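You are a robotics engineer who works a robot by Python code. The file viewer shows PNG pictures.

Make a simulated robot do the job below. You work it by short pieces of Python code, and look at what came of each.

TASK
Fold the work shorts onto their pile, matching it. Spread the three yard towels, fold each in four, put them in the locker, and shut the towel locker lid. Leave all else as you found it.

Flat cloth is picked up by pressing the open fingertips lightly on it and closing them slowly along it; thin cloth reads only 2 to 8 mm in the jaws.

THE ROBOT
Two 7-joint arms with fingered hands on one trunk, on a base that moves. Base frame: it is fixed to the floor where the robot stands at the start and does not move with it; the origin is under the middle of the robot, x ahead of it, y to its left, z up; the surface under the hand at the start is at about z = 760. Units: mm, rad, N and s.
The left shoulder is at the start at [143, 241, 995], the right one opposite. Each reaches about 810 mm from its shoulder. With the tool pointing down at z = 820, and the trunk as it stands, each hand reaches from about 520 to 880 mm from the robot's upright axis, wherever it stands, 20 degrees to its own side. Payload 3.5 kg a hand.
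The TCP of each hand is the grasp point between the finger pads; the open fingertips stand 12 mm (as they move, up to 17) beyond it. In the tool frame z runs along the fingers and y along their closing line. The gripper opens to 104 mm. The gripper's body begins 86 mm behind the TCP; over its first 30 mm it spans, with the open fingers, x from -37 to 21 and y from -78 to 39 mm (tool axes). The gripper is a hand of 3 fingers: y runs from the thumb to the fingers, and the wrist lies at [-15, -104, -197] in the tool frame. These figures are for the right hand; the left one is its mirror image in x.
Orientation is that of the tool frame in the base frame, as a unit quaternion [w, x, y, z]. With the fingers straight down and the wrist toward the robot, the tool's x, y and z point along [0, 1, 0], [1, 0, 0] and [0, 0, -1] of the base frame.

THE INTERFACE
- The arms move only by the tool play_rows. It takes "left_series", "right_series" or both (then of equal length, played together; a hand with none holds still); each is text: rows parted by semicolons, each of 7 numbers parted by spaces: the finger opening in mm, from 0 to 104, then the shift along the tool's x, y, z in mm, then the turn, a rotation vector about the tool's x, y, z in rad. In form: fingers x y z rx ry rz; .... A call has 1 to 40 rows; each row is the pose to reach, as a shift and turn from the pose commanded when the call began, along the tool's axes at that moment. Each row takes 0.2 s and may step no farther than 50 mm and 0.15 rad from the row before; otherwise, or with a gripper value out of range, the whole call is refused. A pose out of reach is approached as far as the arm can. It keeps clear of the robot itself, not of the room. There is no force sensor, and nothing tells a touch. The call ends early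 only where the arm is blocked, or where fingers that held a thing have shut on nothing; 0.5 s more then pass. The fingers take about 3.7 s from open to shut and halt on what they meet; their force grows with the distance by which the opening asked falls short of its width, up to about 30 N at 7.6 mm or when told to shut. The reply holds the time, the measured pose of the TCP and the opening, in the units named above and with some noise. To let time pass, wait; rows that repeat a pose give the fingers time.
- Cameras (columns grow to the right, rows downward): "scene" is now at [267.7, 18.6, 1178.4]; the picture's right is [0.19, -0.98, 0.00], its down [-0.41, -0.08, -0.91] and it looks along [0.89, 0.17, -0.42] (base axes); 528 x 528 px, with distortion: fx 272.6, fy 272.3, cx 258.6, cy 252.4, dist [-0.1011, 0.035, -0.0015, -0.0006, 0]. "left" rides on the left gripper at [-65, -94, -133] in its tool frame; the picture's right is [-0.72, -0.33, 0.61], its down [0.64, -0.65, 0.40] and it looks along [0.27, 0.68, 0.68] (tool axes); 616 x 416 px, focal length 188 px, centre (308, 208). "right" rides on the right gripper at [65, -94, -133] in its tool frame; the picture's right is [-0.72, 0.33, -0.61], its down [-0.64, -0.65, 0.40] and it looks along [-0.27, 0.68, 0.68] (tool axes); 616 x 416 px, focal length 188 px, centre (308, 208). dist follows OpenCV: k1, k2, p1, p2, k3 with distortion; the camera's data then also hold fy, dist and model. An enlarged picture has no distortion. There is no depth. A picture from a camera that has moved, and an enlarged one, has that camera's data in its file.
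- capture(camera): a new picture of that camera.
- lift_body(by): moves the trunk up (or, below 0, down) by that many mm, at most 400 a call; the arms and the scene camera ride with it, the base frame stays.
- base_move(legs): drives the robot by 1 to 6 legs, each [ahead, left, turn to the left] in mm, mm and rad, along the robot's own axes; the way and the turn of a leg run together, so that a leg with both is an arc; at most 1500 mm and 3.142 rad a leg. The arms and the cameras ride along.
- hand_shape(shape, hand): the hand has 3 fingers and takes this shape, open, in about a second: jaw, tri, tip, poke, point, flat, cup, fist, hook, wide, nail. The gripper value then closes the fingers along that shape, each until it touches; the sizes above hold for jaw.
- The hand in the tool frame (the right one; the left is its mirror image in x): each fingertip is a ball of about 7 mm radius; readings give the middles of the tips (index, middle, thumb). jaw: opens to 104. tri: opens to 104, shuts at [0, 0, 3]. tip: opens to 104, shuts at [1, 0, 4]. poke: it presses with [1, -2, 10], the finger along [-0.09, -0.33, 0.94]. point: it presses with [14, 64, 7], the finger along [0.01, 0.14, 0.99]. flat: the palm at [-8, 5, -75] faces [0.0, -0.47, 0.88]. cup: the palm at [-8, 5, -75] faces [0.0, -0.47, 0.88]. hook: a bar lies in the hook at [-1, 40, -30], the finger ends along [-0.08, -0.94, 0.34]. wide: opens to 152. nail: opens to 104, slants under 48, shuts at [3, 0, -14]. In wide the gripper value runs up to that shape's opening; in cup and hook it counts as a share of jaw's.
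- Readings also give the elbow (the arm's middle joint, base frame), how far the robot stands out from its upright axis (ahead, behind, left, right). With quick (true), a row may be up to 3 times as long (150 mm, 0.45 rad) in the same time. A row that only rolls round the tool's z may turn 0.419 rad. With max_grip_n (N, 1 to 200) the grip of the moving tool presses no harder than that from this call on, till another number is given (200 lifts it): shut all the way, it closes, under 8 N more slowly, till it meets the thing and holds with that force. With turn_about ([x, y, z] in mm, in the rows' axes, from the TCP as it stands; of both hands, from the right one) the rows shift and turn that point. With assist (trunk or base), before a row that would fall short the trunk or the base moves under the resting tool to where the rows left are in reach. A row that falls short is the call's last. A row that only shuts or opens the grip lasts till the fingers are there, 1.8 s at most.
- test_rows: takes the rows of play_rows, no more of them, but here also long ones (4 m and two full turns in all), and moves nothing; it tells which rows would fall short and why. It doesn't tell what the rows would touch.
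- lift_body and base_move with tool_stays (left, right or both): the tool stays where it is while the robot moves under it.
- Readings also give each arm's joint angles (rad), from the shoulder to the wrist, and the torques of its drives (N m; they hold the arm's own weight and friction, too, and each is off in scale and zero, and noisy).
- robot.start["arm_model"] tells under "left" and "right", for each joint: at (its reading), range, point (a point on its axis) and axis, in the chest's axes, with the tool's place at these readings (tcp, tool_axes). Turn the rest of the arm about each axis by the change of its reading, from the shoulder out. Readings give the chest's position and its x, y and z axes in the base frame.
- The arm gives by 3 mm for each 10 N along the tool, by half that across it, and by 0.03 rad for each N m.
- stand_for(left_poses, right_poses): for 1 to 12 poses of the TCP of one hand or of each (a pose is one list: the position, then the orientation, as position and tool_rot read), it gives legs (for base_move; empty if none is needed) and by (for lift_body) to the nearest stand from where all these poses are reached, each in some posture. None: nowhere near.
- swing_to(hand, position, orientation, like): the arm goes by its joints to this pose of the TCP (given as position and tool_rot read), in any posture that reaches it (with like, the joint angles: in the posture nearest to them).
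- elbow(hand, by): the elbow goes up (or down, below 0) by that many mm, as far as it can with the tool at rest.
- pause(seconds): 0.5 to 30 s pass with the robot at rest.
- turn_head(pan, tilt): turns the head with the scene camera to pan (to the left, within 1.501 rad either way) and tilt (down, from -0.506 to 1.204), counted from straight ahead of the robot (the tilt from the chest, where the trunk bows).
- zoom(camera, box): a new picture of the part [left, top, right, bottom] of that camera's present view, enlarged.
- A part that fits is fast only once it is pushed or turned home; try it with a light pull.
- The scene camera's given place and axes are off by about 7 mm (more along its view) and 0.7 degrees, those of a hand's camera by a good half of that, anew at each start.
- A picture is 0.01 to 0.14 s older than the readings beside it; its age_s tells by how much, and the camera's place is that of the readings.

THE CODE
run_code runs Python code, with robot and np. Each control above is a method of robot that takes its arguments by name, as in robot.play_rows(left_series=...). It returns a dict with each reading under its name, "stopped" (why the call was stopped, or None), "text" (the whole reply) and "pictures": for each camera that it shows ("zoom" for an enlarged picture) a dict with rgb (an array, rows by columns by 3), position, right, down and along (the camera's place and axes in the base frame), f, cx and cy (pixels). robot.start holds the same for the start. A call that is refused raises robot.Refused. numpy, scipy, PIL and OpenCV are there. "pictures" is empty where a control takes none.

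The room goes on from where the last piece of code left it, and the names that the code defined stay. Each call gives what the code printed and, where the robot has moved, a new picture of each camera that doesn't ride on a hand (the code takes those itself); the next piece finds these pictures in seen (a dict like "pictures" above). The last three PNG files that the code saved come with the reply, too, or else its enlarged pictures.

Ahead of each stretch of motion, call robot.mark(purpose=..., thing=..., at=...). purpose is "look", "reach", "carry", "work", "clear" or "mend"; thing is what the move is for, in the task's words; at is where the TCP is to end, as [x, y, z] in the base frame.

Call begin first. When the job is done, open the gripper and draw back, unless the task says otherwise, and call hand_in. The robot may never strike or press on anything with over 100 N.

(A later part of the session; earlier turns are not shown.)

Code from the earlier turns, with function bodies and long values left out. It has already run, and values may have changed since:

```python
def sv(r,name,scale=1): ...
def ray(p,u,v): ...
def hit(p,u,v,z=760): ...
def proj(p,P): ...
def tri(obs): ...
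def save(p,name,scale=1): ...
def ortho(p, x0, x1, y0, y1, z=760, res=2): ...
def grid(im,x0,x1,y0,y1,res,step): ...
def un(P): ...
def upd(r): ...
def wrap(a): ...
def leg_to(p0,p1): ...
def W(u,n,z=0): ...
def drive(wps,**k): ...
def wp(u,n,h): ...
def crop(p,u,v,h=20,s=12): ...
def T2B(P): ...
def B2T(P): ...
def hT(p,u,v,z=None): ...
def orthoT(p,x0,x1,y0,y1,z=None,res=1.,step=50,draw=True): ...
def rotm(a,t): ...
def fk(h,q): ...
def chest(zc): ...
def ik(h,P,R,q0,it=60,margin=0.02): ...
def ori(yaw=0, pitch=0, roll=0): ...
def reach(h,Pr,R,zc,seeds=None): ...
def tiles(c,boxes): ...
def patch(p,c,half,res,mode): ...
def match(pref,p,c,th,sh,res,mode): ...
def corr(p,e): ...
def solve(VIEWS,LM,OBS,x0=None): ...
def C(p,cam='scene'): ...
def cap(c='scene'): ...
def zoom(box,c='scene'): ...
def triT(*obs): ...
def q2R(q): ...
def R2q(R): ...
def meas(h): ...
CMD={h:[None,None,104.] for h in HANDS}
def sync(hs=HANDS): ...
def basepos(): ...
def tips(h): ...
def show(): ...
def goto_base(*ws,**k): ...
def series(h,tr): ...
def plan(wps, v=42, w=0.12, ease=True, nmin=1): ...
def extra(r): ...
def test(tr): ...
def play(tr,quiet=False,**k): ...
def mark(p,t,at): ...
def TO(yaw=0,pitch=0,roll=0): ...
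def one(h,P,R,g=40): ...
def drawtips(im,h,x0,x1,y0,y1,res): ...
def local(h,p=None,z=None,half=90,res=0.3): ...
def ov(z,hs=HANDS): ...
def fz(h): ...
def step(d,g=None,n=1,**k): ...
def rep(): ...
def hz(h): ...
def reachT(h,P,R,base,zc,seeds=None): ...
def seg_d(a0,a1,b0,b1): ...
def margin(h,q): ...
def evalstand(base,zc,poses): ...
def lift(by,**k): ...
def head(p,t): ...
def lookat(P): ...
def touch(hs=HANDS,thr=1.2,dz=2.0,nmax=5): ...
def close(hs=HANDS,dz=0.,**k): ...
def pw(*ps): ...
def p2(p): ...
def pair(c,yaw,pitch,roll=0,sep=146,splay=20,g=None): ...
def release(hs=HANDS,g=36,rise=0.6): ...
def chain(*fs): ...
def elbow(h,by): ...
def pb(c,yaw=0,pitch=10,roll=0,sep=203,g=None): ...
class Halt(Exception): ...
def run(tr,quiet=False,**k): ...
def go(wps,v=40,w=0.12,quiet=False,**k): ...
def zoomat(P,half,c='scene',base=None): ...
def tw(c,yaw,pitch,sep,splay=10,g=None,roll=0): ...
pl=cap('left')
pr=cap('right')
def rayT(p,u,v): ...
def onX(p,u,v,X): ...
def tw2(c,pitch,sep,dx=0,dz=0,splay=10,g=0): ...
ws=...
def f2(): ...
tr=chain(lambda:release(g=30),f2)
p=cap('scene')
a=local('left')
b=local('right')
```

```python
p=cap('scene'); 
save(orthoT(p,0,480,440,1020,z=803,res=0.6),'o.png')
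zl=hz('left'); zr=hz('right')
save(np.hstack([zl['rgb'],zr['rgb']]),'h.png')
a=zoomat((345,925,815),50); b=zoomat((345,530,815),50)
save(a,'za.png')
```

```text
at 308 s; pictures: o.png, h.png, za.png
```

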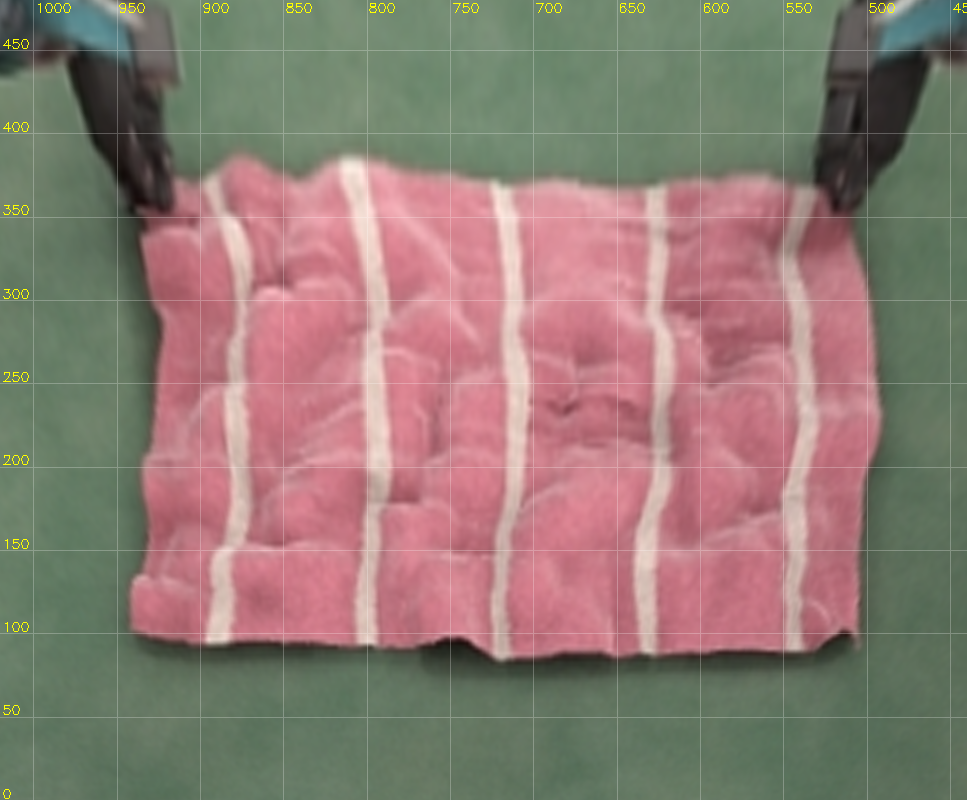

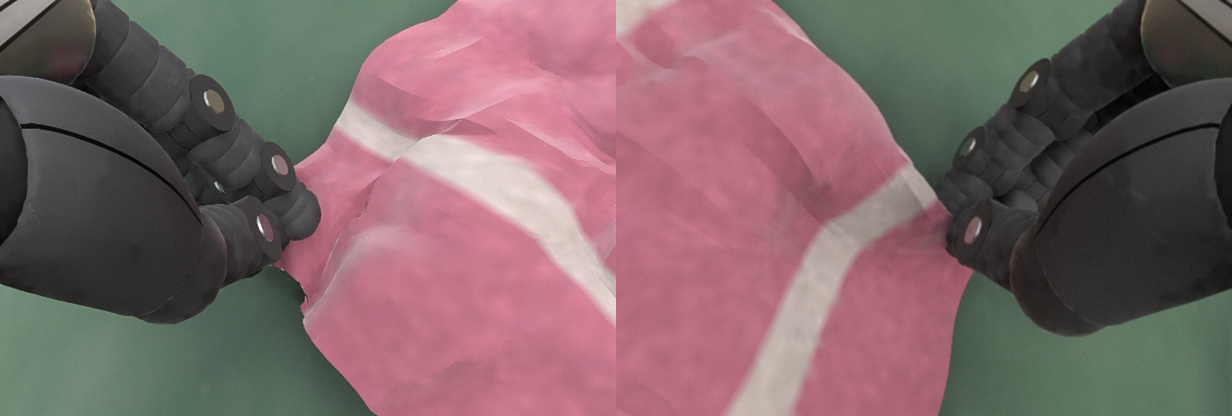

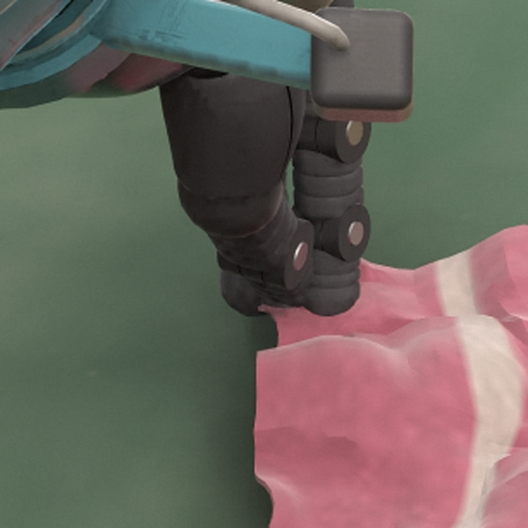

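```python
sync(); CMD['right'][2]=0
mark('mend','pink yard towel',(338,915,835))
go({'left':[((345,925,836),TO(-3,0),14),((338,915,836),TO(-3,0),34)]},v=6)
save(local('left'),'loc.png')
save(zoomat((345,915,815),50),'za.png')
```

```text
left [338.1 914.9 836.4] err [ 0.1 -0.1  0.4] rot [-0.2 -0.   0.1] grip 30.9 tipz [831.7 832.4 833.7] elb [  -5. 1054. 1119.] q [ 1.71  0.33 -1.94  0.93  1.31 -0.71  0.79]
right [347.7 527.1 818.8] err [0.  0.  0.1] rot [0. 0. 0.] grip 2.7 tipz [815.4 814.5 820.2] elb [ -29.  445. 1008.] q [ 1.21  0.24 -0.63  0.83  0.52 -1.05  0.22]
base [-379.3  735.5    0.4] chest 1146.1 t 310.2
at 310 s; pictures: scene, loc.png, za.png
```

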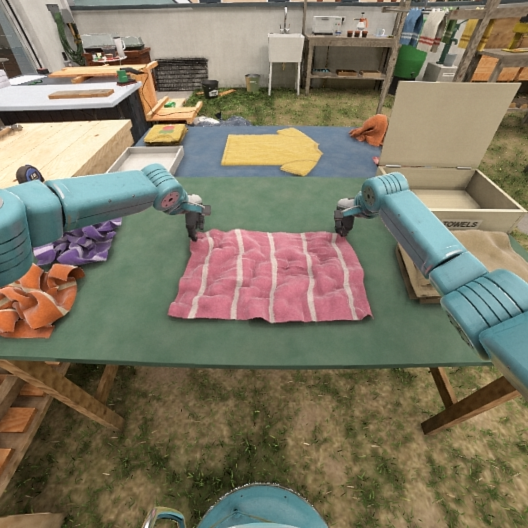

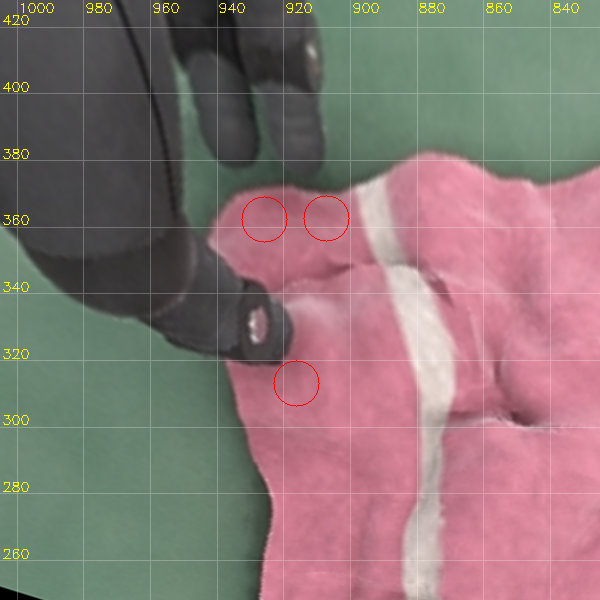

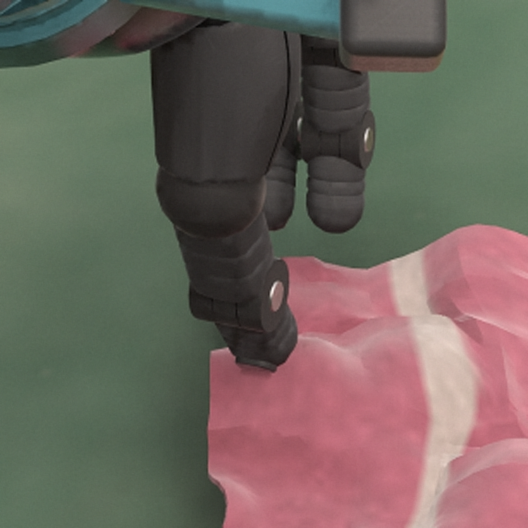

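```python
mark('mend','pink yard towel',(337,916,809.5))
go({'left':[((337,916,809.5),None,31)]},v=20,quiet=True); rep()
close(('left',),quiet=True); rep()
mark('work','pink yard towel: pull it smooth',(340,926,825))
go({'left':[((340,926,826),TO(-5,0),0)],'right':[((348,526,826),TO(5,0),0)]},v=12)
p=cap('scene'); 
save(orthoT(p,0,480,440,1020,z=803,res=0.6),'o.png')
zl=hz('left'); zr=hz('right')
save(np.hstack([zl['rgb'],zr['rgb']]),'h.png')
```

```text
l cmd 809.5 z 813.0 err [ 0.7 -0.5  3.5] g 29.7 tq [12.  -0.3 -0. ] | r cmd 818.7 z 819.1 err [-0.4 -0.2  0.4] g 2.7 tq [14.4  4.7  0.7]
l cmd 809.5 z 813.0 err [ 0.7 -0.5  3.5] g 3.9 tq [11.5 -0.7 -0.1] | r cmd 818.7 z 819.0 err [-0.4 -0.1  0.3] g 2.7 tq [14.8  5.1  0.6]
left [339.9 925.9 826.1] err [-0.1 -0.1  0.1] rot [ 0.  -0.2  0.2] grip 1.5 tipz [822.2 824.8 825.4] elb [  -7. 1059. 1109.] q [ 1.67  0.35 -1.91  0.9   1.32 -0.68  0.7 ]
right [347.6 525.7 826. ] err [-0.4 -0.3  0. ] rot [0.2 0.2 0.1] grip 2.7 tipz [822.6 821.7 827.4] elb [ -29.  443. 1010.] q [ 1.21  0.25 -0.63  0.84  0.53 -1.07  0.21]
base [-379.3  735.5    0.4] chest 1146.1 t 314.6
at 315 s; pictures: scene, o.png, h.png
```

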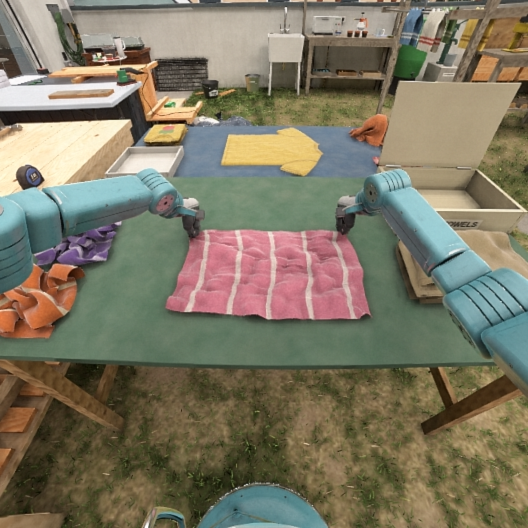

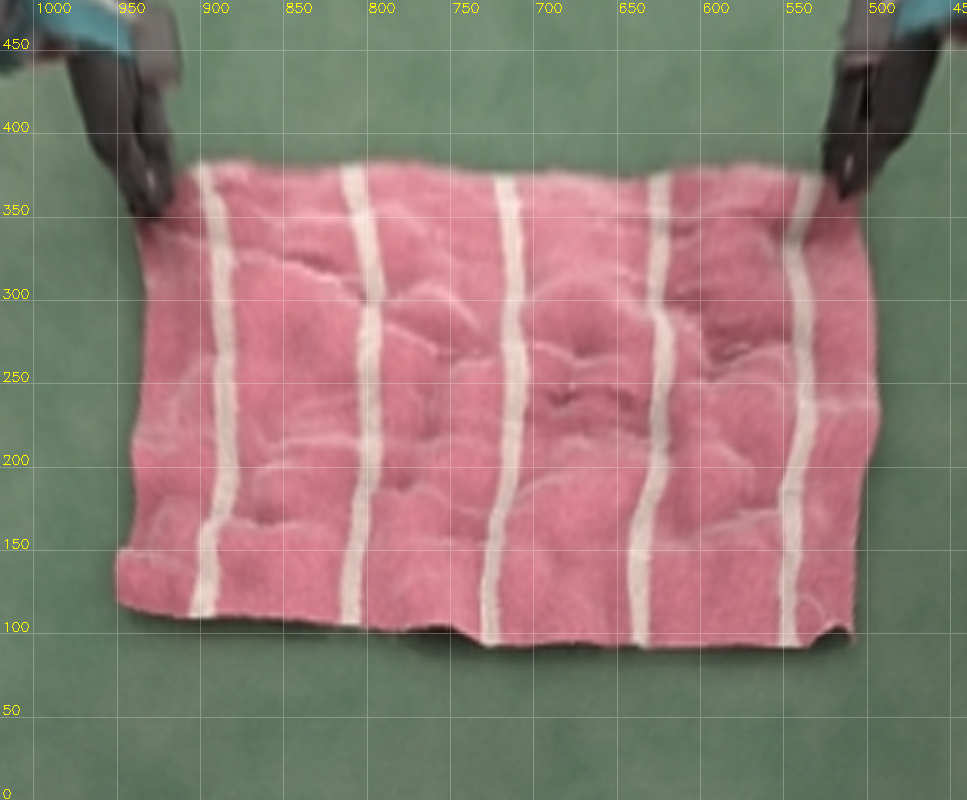

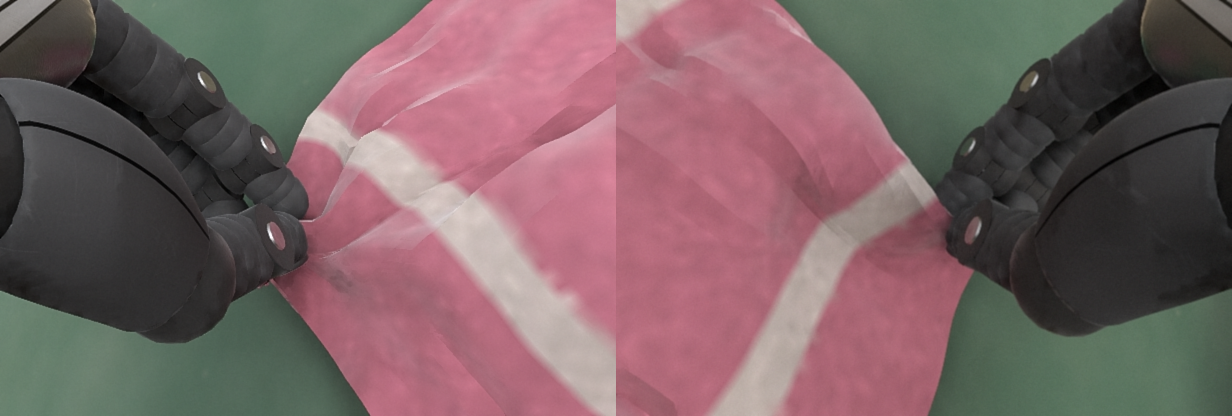

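```python
mark('work','pink yard towel: first fold',(130,730,820))
L=[((305,927,866),TO(-6,6),0),((246,929,897),TO(-8,15),0),((190,930,866),TO(-10,24),0),((152,930,821),TO(-10,30),0)]
R=[((300,527,878),TO(6,6),0),((228,529,916),TO(8,15),0),((158,531,874),TO(10,24),0),((110,531,821),TO(10,28),0)]
go({'left':L,'right':R},v=28)
p=cap('scene'); 
save(orthoT(p,0,480,440,1020,z=805,res=0.6),'o.png')
zl=hz('left'); zr=hz('right')
save(np.hstack([zl['rgb'],zr['rgb']]),'h.png')
save(zoomat((170,730,810),230),'z.png',2)
```

```text
left [151.7 930.  821.4] err [-0.3 -0.   0.4] rot [-0.1  0.2 -0. ] grip 1.5 tipz [820.9 823.1 819.5] elb [-100. 1200. 1076.] q [ 1.49  0.9  -2.03  2.13 -0.27 -1.15  1.8 ]
right [109.5 531.4 821.3] err [-0.5  0.4  0.3] rot [-0.   0.2  0. ] grip 2.4 tipz [820.1 822.6 822.8] elb [-272.  308.  908.] q [ 0.17  0.73 -0.51  2.28 -0.16 -0.96  0.79]
base [-379.3  735.5    0.4] chest 1145.7 t 317.8
at 318 s; pictures: scene, o.png, h.png, z.png
```

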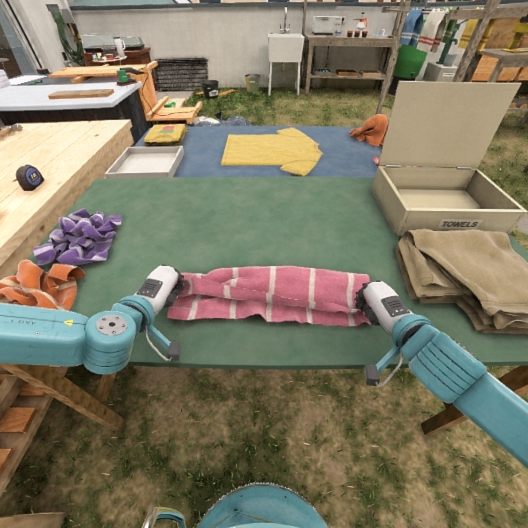

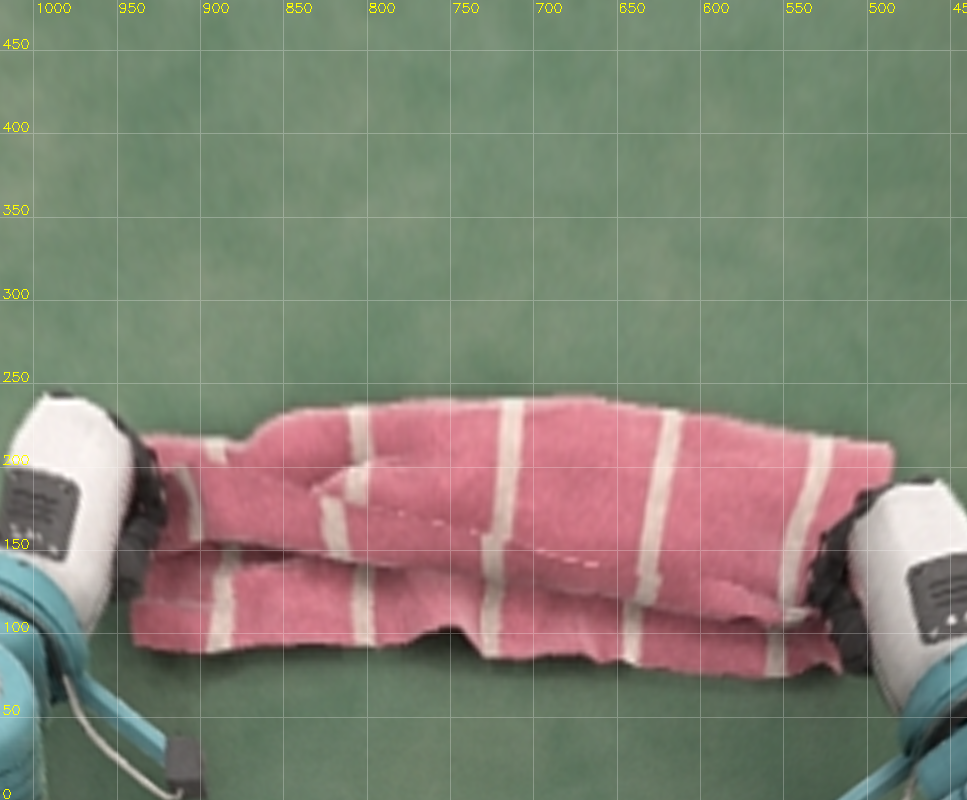

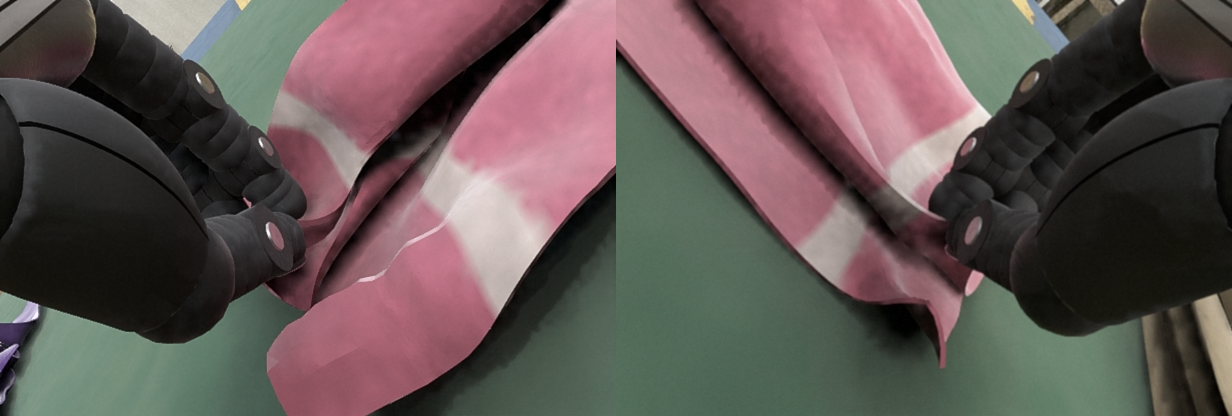

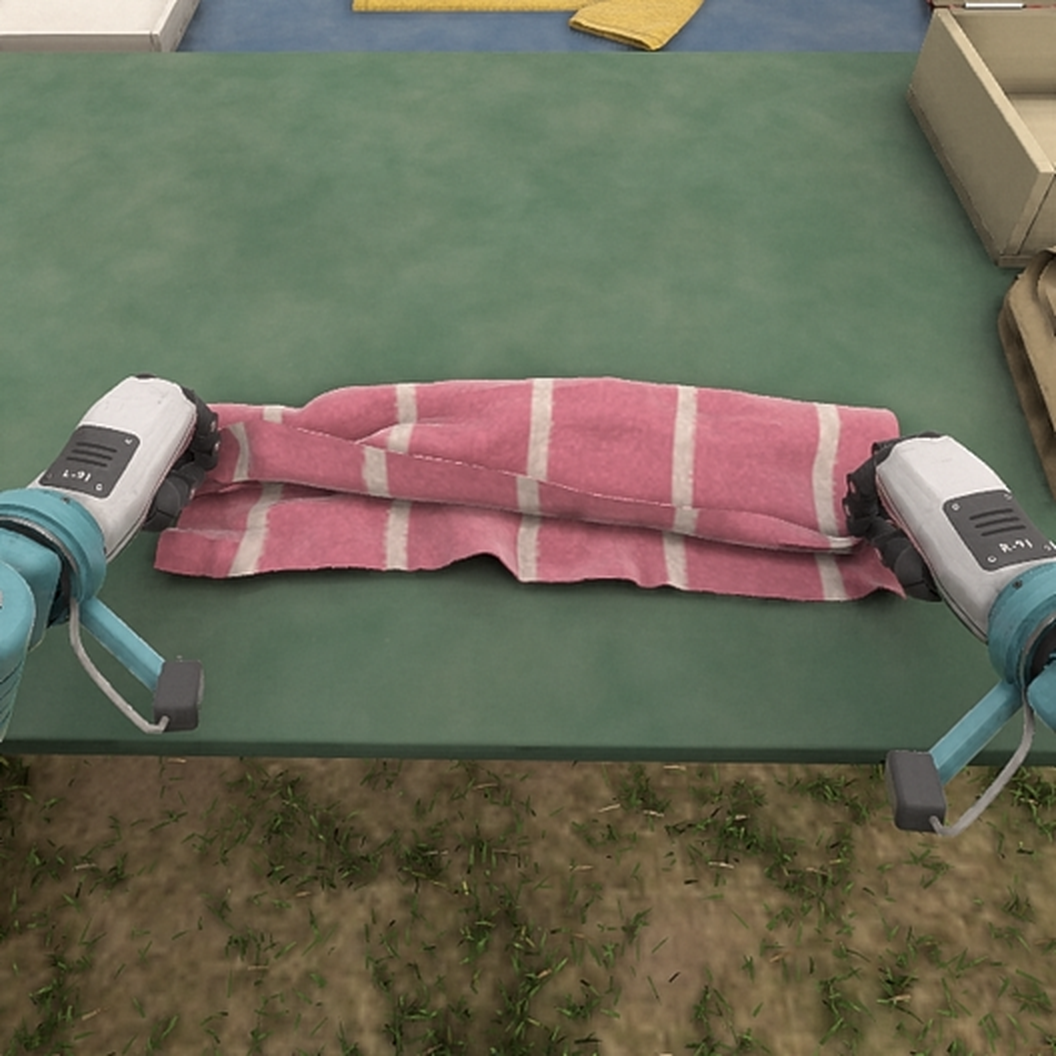

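```python
def LR(x,z,pitch,dx,dz,yl=930,yr=531,sp=8):
    return {'left':((x+dx,yl,z+dz),TO(-sp,pitch),0),'right':((x,yr,z),TO(sp,pitch),0)}
ws=[LR(135,900,22,25,-12),LR(200,1020,22,5,-30),LR(250,1108,25,0,-35)]
ws2=[LR(232,1075,22,0,-35),LR(165,1005,15,0,-35),LR(100,942,8,0,-33),LR(112,918,5,-5,-28),LR(165,872,2,-18,-18),LR(208,830,0,-30,-3)]
tr=chain(lambda:plan(pw(*ws),v=42),lambda:plan(pw(*ws2),v=28)); print(len(tr['left'])); r=test(tr)
```

```text
26
every row is in reach
left fingertips at the last pose, as now bent (base frame): [[1602.0, 159.0, 823.0], [1618.0, 153.0, 825.0], [1613.0, 165.0, 826.0]]
right fingertips at the last pose, as now bent (base frame): [[1243.0, 299.0, 827.0], [1227.0, 300.0, 826.0], [1237.0, 306.0, 831.0]]
at 318 s; pictures: scene
```

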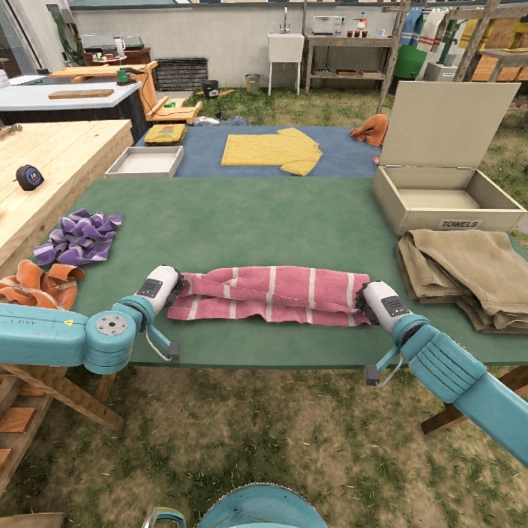

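```python
mark('mend','pink yard towel: first fold',(250,730,1090))
go(pw(*ws),v=42)
p=cap('scene'); save(p,'s.png',2)
pl=cap('left'); pr=cap('right')
save(pl,'l.png',2); save(pr,'r.png',2)
```

```text
left [ 250.   929.9 1072.7] err [ 0.  -0.1 -0.3] rot [-0.1 -0.1 -0.1] grip 0.0 tipz [1070.4 1073.  1071.3] elb [ -89. 1187. 1216.] q [ 2.13  0.84 -1.82  1.93  0.79 -1.    1.24]
right [ 250.2  531.6 1108. ] err [ 0.2  0.6 -0. ] rot [-0.1  0.3 -0. ] grip 2.4 tipz [1106.6 1108.6 1109.4] elb [ -46.  365. 1033.] q [ 1.24  0.51 -0.46  1.9   0.51 -1.6   0.45]
base [-379.4  735.4    0.4] chest 1145.7 t 320.4
at 321 s; pictures: scene, s.png, l.png, r.png
```

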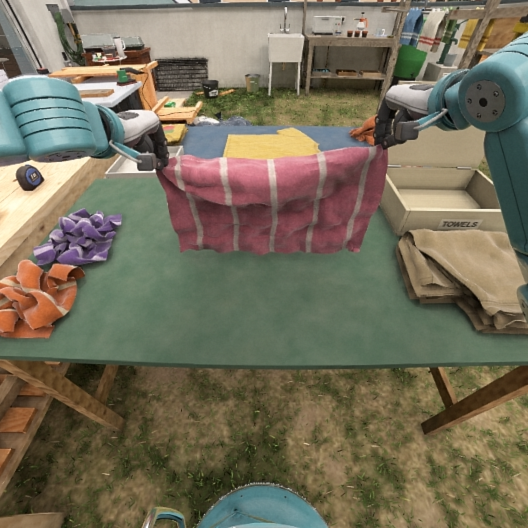

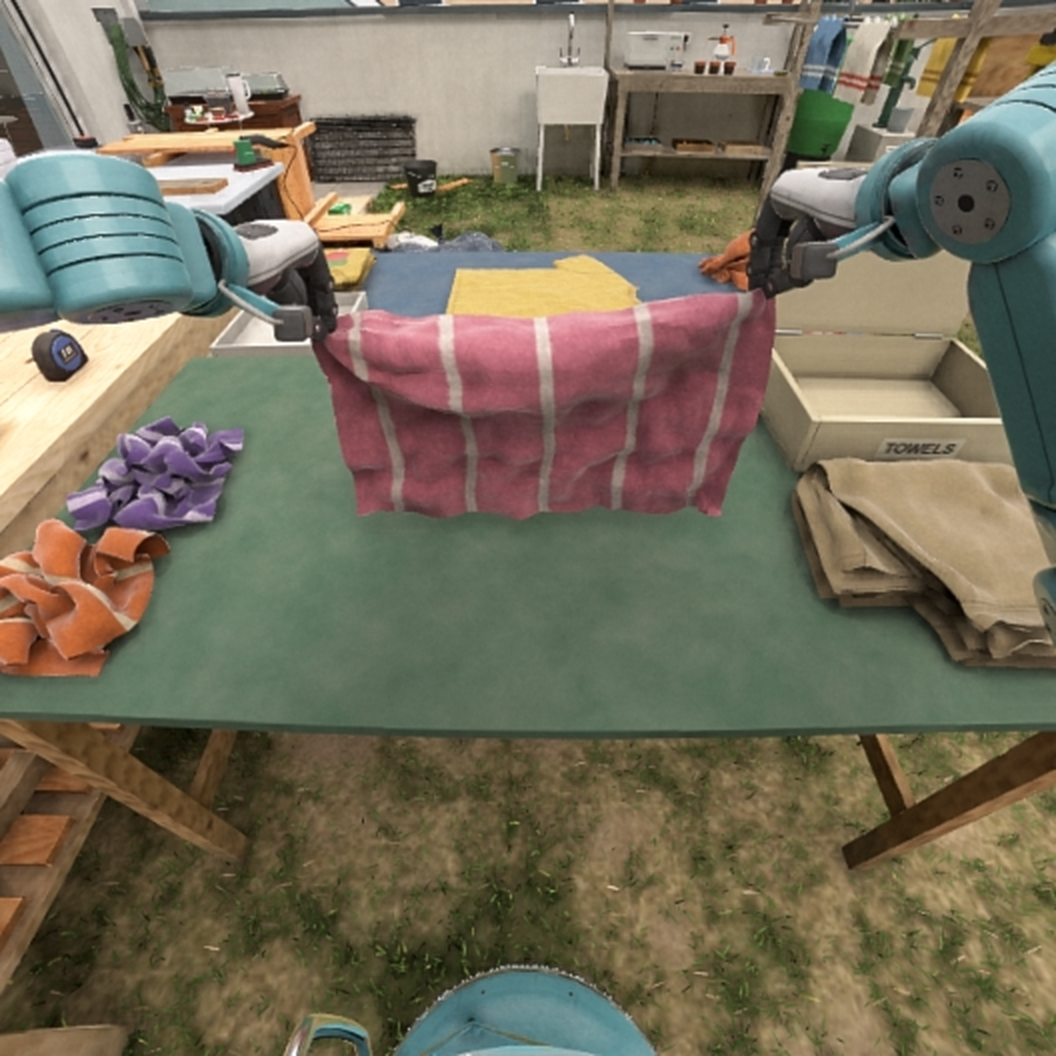

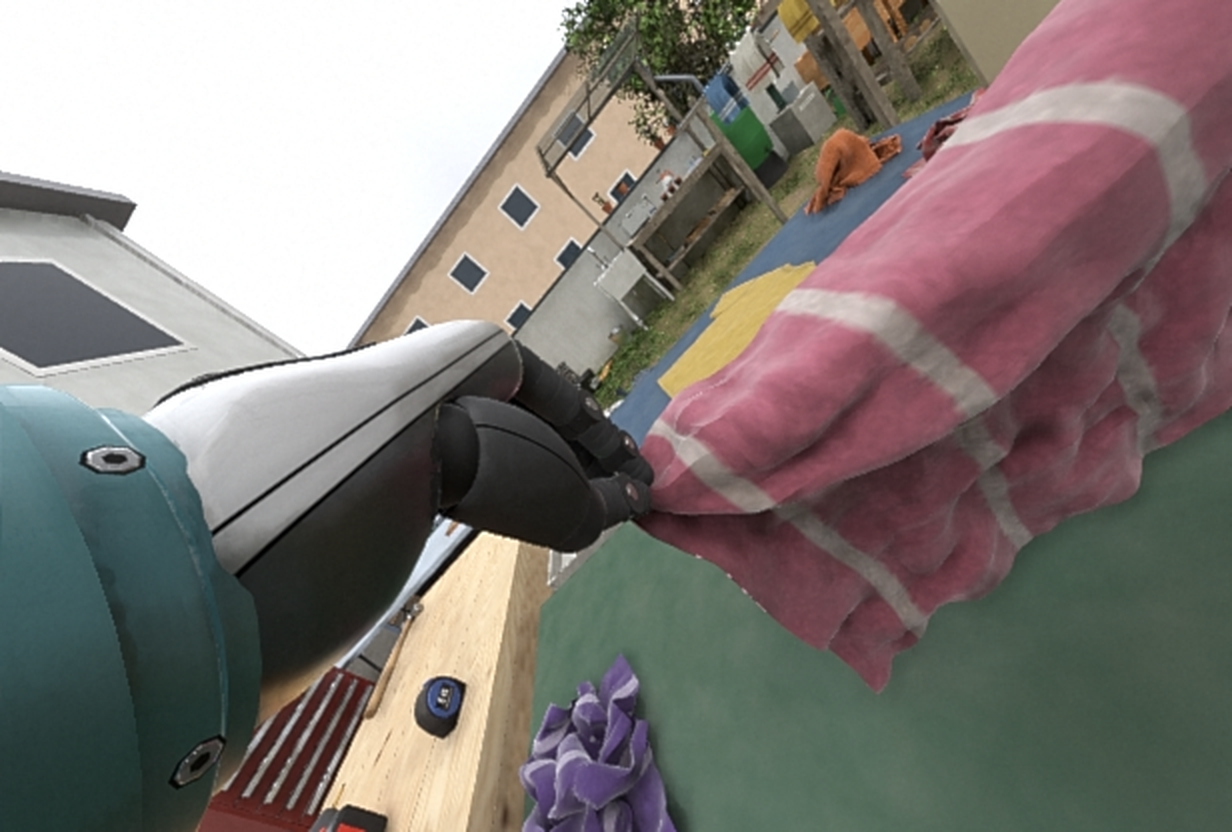

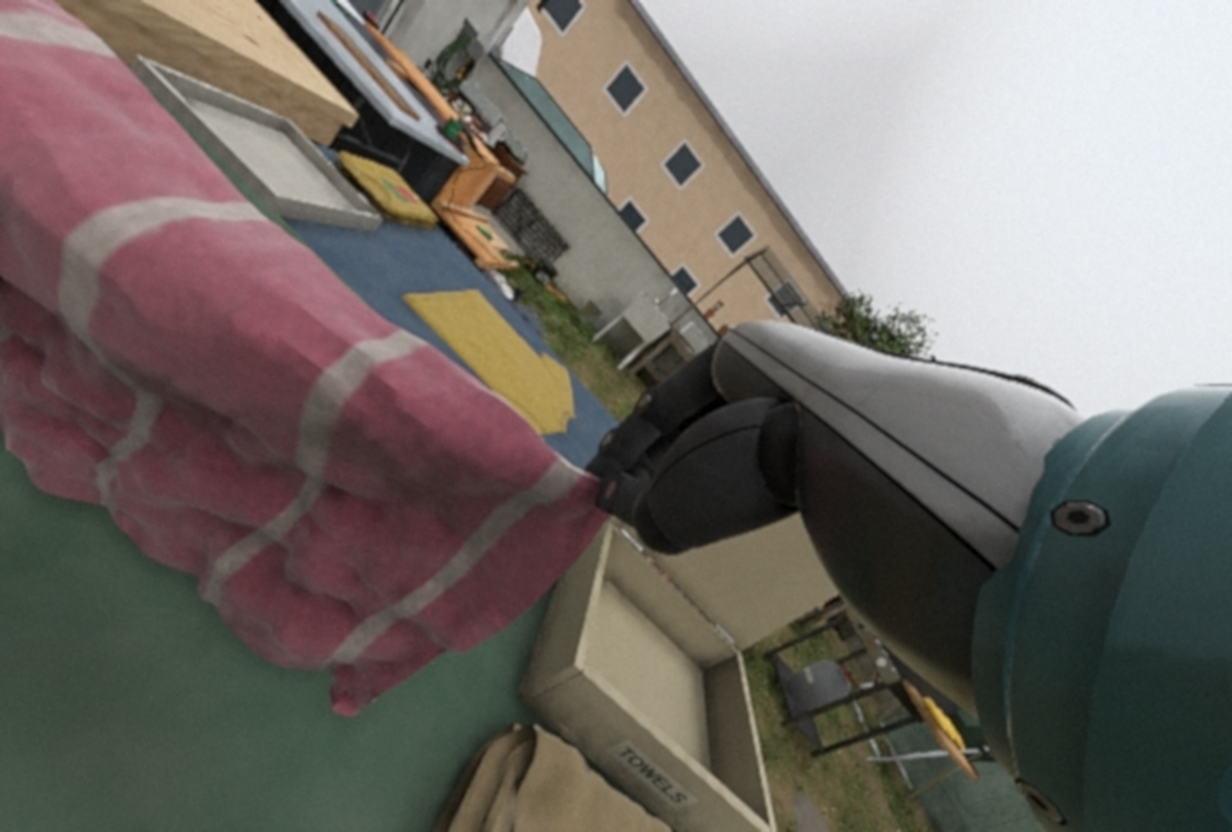

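```python
print(triT((p,359,516),(pl,878,693)), triT((p,720,516),(pr,345,714)))
print(triT((p,398,511),(pl,920,632)), triT((p,471,512),(pl,1022,545)), triT((p,616,508),(pr,205,597)),triT((p,545,511),(pr,105,505)),triT((p,545,511),(pl,1148,452)))
```

```text
(array([269.1, 945.8, 805.7]), array([ 1.4, -0.5, -0.9,  2.5])) (array([261.2, 499.4, 814.4]), array([-2.1, -0.8,  1.1,  3.8]))
(array([279.2, 895.6, 807. ]), array([ 1.9, -1.1, -0.4,  4.2])) (array([283.5, 803.5, 802.3]), array([ 1.5, -1.6,  0.9,  4.3])) (array([263.3, 628.9, 826.6]), array([-0.9, -0.7, -0.2,  2.3])) (array([275. , 716.7, 813.1]), array([-1.5, -1.7, -1.4,  4.3])) (array([280.3, 710.6, 805.7]), array([ 0.8, -1.1,  1.2,  2.7]))
at 321 s; pictures: none, as the robot has not moved
```

```python
ws2=[LR(228,1080,22,0,-34),LR(162,1010,15,0,-34),LR(98,944,8,0,-33),LR(112,920,5,-5,-28),LR(168,872,2,-18,-18),LR(218,828,0,-30,-3)]
go(pw(*ws2),v=28)
p=cap('scene'); 
save(orthoT(p,0,400,440,1020,z=805,res=0.6),'o.png')
zl=hz('left'); zr=hz('right')
save(np.hstack([zl['rgb'],zr['rgb']]),'h.png')
save(zoomat((170,730,810),230),'z.png',2)
```

```text
left [187.7 929.8 825. ] err [-0.3 -0.2  0. ] rot [ 0.1 -0.3 -0.1] grip 0.0 tipz [820.3 821.9 824.4] elb [ -61. 1169. 1135.] q [ 1.77  0.76 -2.    1.82  0.78 -0.87  1.31]
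right [217.9 531.1 828.5] err [-0.1  0.1  0.5] rot [-0.   0.1 -0.3] grip 1.8 tipz [825.1 823.9 829.8] elb [-112.  367.  940.] q [ 0.82  0.51 -0.57  1.69  0.49 -1.38  0.45]
base [-379.4  735.4    0.4] chest 1146.4 t 326.8
at 327 s; pictures: scene, o.png, h.png, z.png
```

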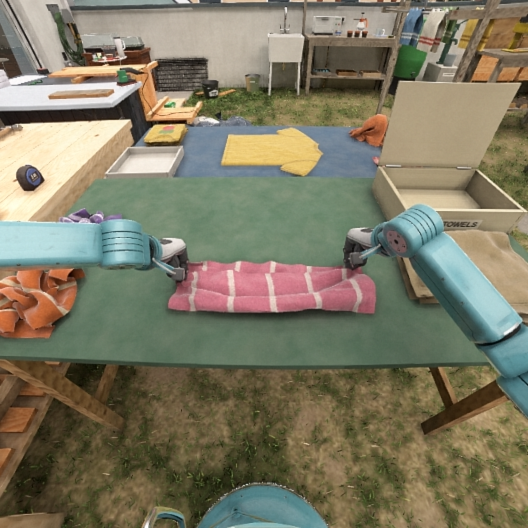

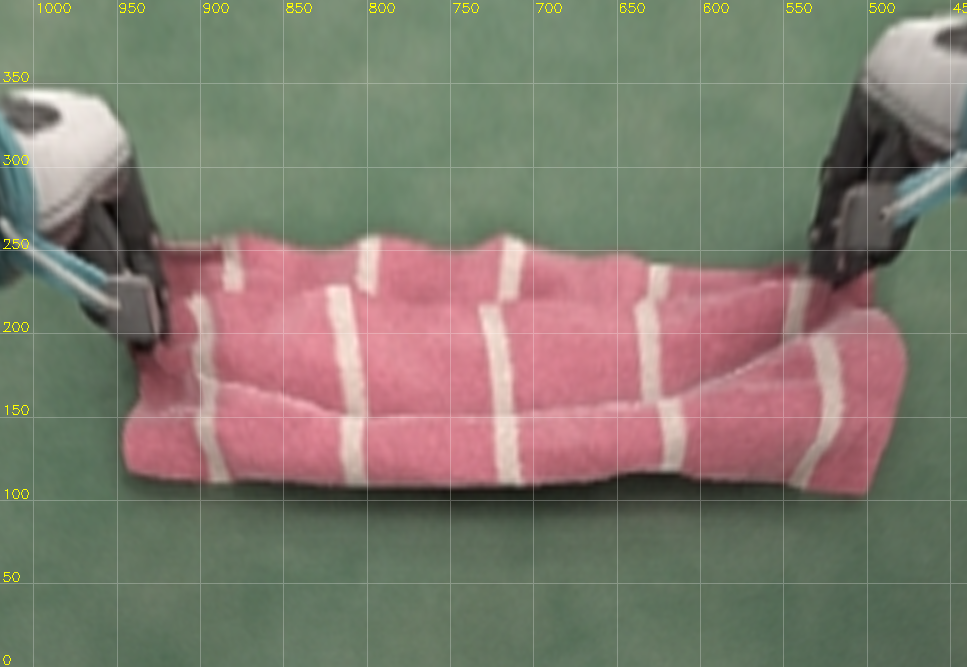

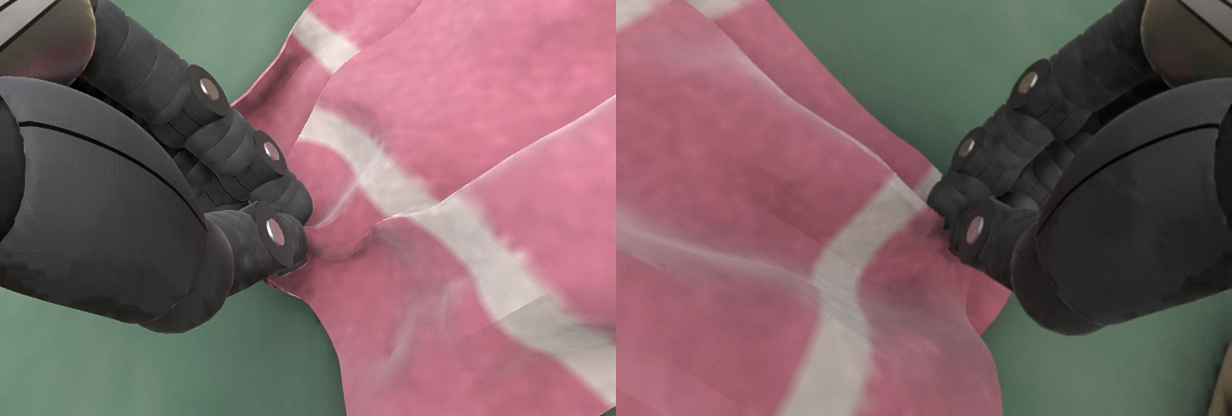

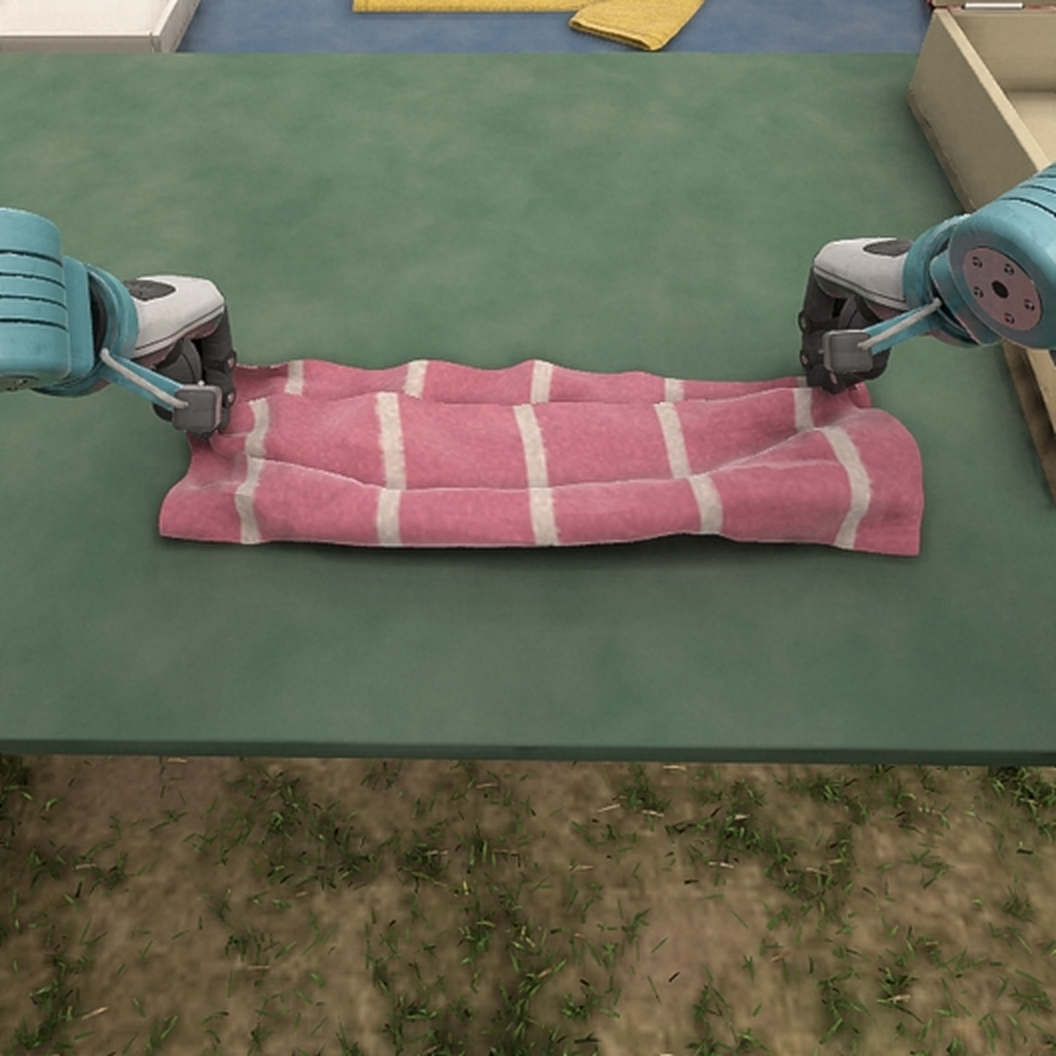

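```python
mark('work','pink yard towel: first fold',(228,722,820))
go({'left':[((203,925,832),None,0),((218,921,820),None,0)],'right':[((229,527,834),None,0),((239,523,821),None,0)]},v=14)
p=cap('scene'); 
save(orthoT(p,0,400,440,1020,z=806,res=0.6),'o.png')
save(zoomat((170,730,810),230),'z.png',2)
```

```text
left [218.3 921.  820.2] err [ 0.3 -0.   0.2] rot [ 0.1 -0.3 -0.1] grip 0.0 tipz [815.5 817.1 819.6] elb [ -46. 1149. 1129.] q [ 1.74  0.68 -1.98  1.66  0.84 -0.82  1.24]
right [239.1 522.9 821. ] err [ 0.1 -0.1  0. ] rot [-0.  -0.  -0.3] grip 1.8 tipz [817.6 816.4 822.3] elb [-104.  372.  945.] q [ 0.86  0.48 -0.57  1.57  0.51 -1.32  0.39]
base [-379.4  735.4    0.4] chest 1146.4 t 328.3
at 328 s; pictures: scene, o.png, z.png
```

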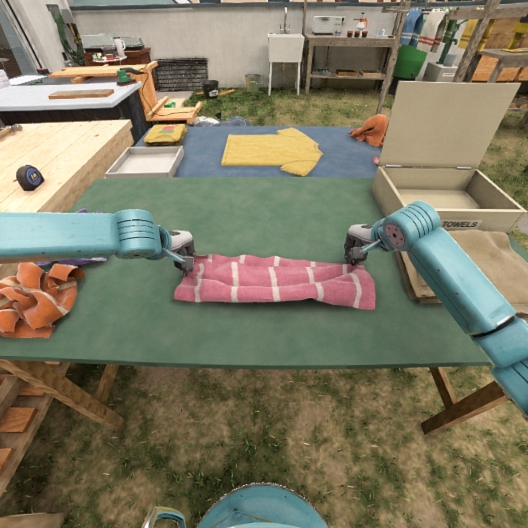

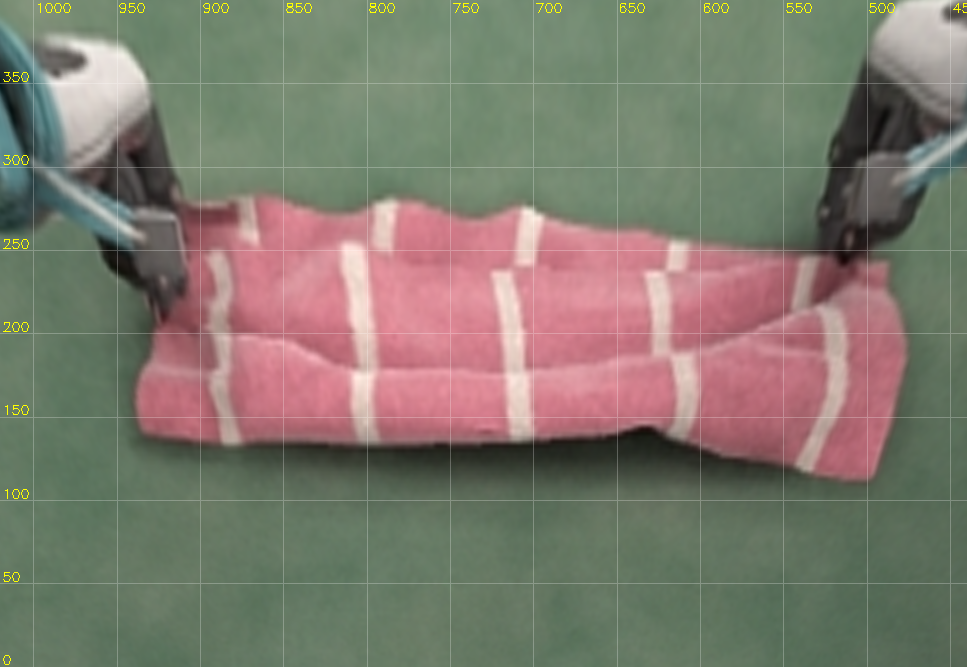

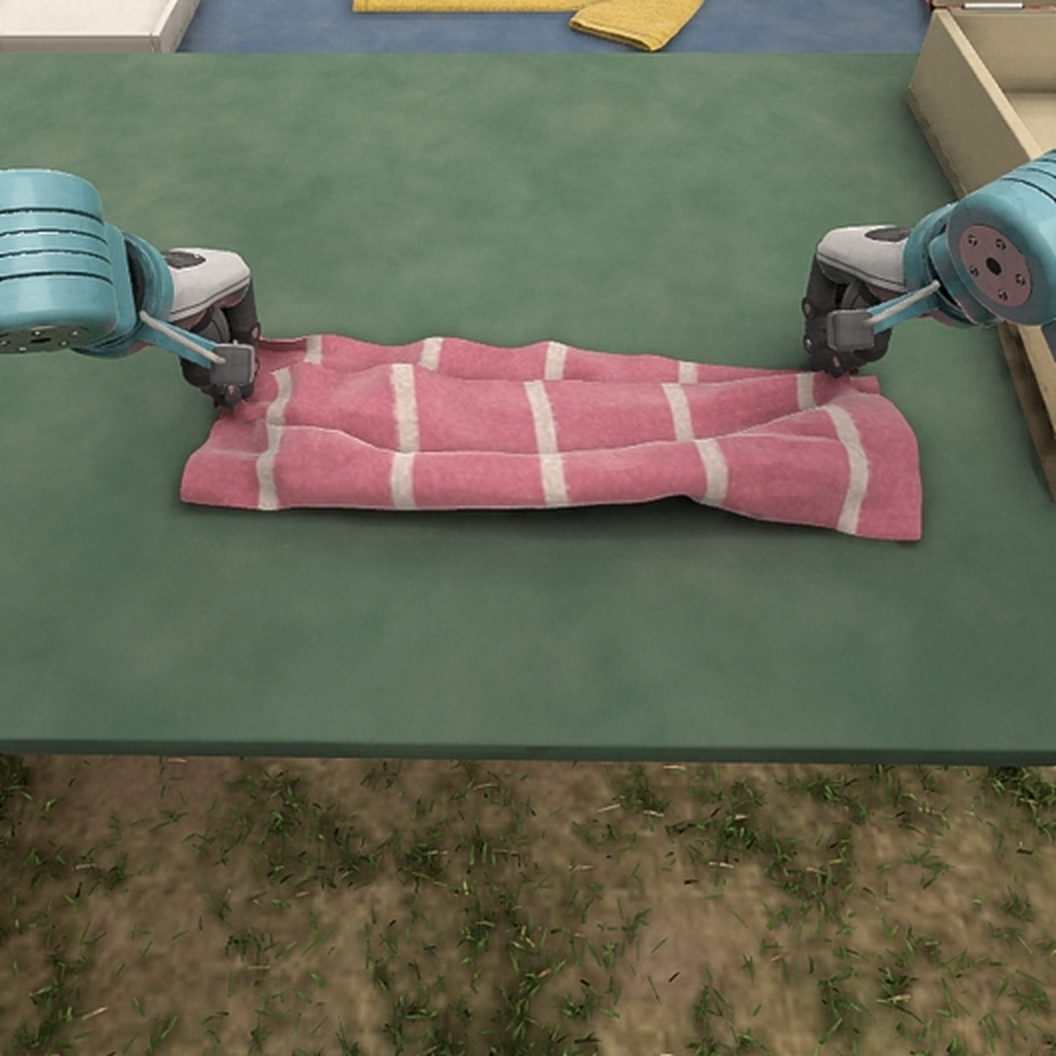

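```python
mark('mend','pink yard towel: first fold',(242,718,821))
L=[((210,919,858),None,0),((198,916,892),None,0),((224,914,860),None,0),((235,914,820),None,0)]
R=[((225,520,872),None,0),((200,517,922),None,0),((236,514,876),None,0),((251,513,821),None,0)]
go({'left':L,'right':R},v=22)
p=cap('scene'); 
save(orthoT(p,0,400,440,1020,z=806,res=0.6),'o.png')
save(zoomat((190,720,810),230),'z.png',2)
```

```text
left [235.3 913.6 820.1] err [ 0.3 -0.4  0.1] rot [ 0.  -0.  -0.1] grip 0.0 tipz [815.4 817.  819.5] elb [ -37. 1134. 1128.] q [ 1.74  0.62 -1.97  1.57  0.9  -0.8   1.19]
right [250.9 513.2 821.3] err [-0.1  0.2  0.3] rot [-0.   0.1 -0.3] grip 1.8 tipz [817.9 816.7 822.6] elb [-98. 374. 948.] q [ 0.88  0.48 -0.55  1.51  0.52 -1.3   0.35]
base [-379.3  735.5    0.4] chest 1146.1 t 331.3
at 331 s; pictures: scene, o.png, z.png
```

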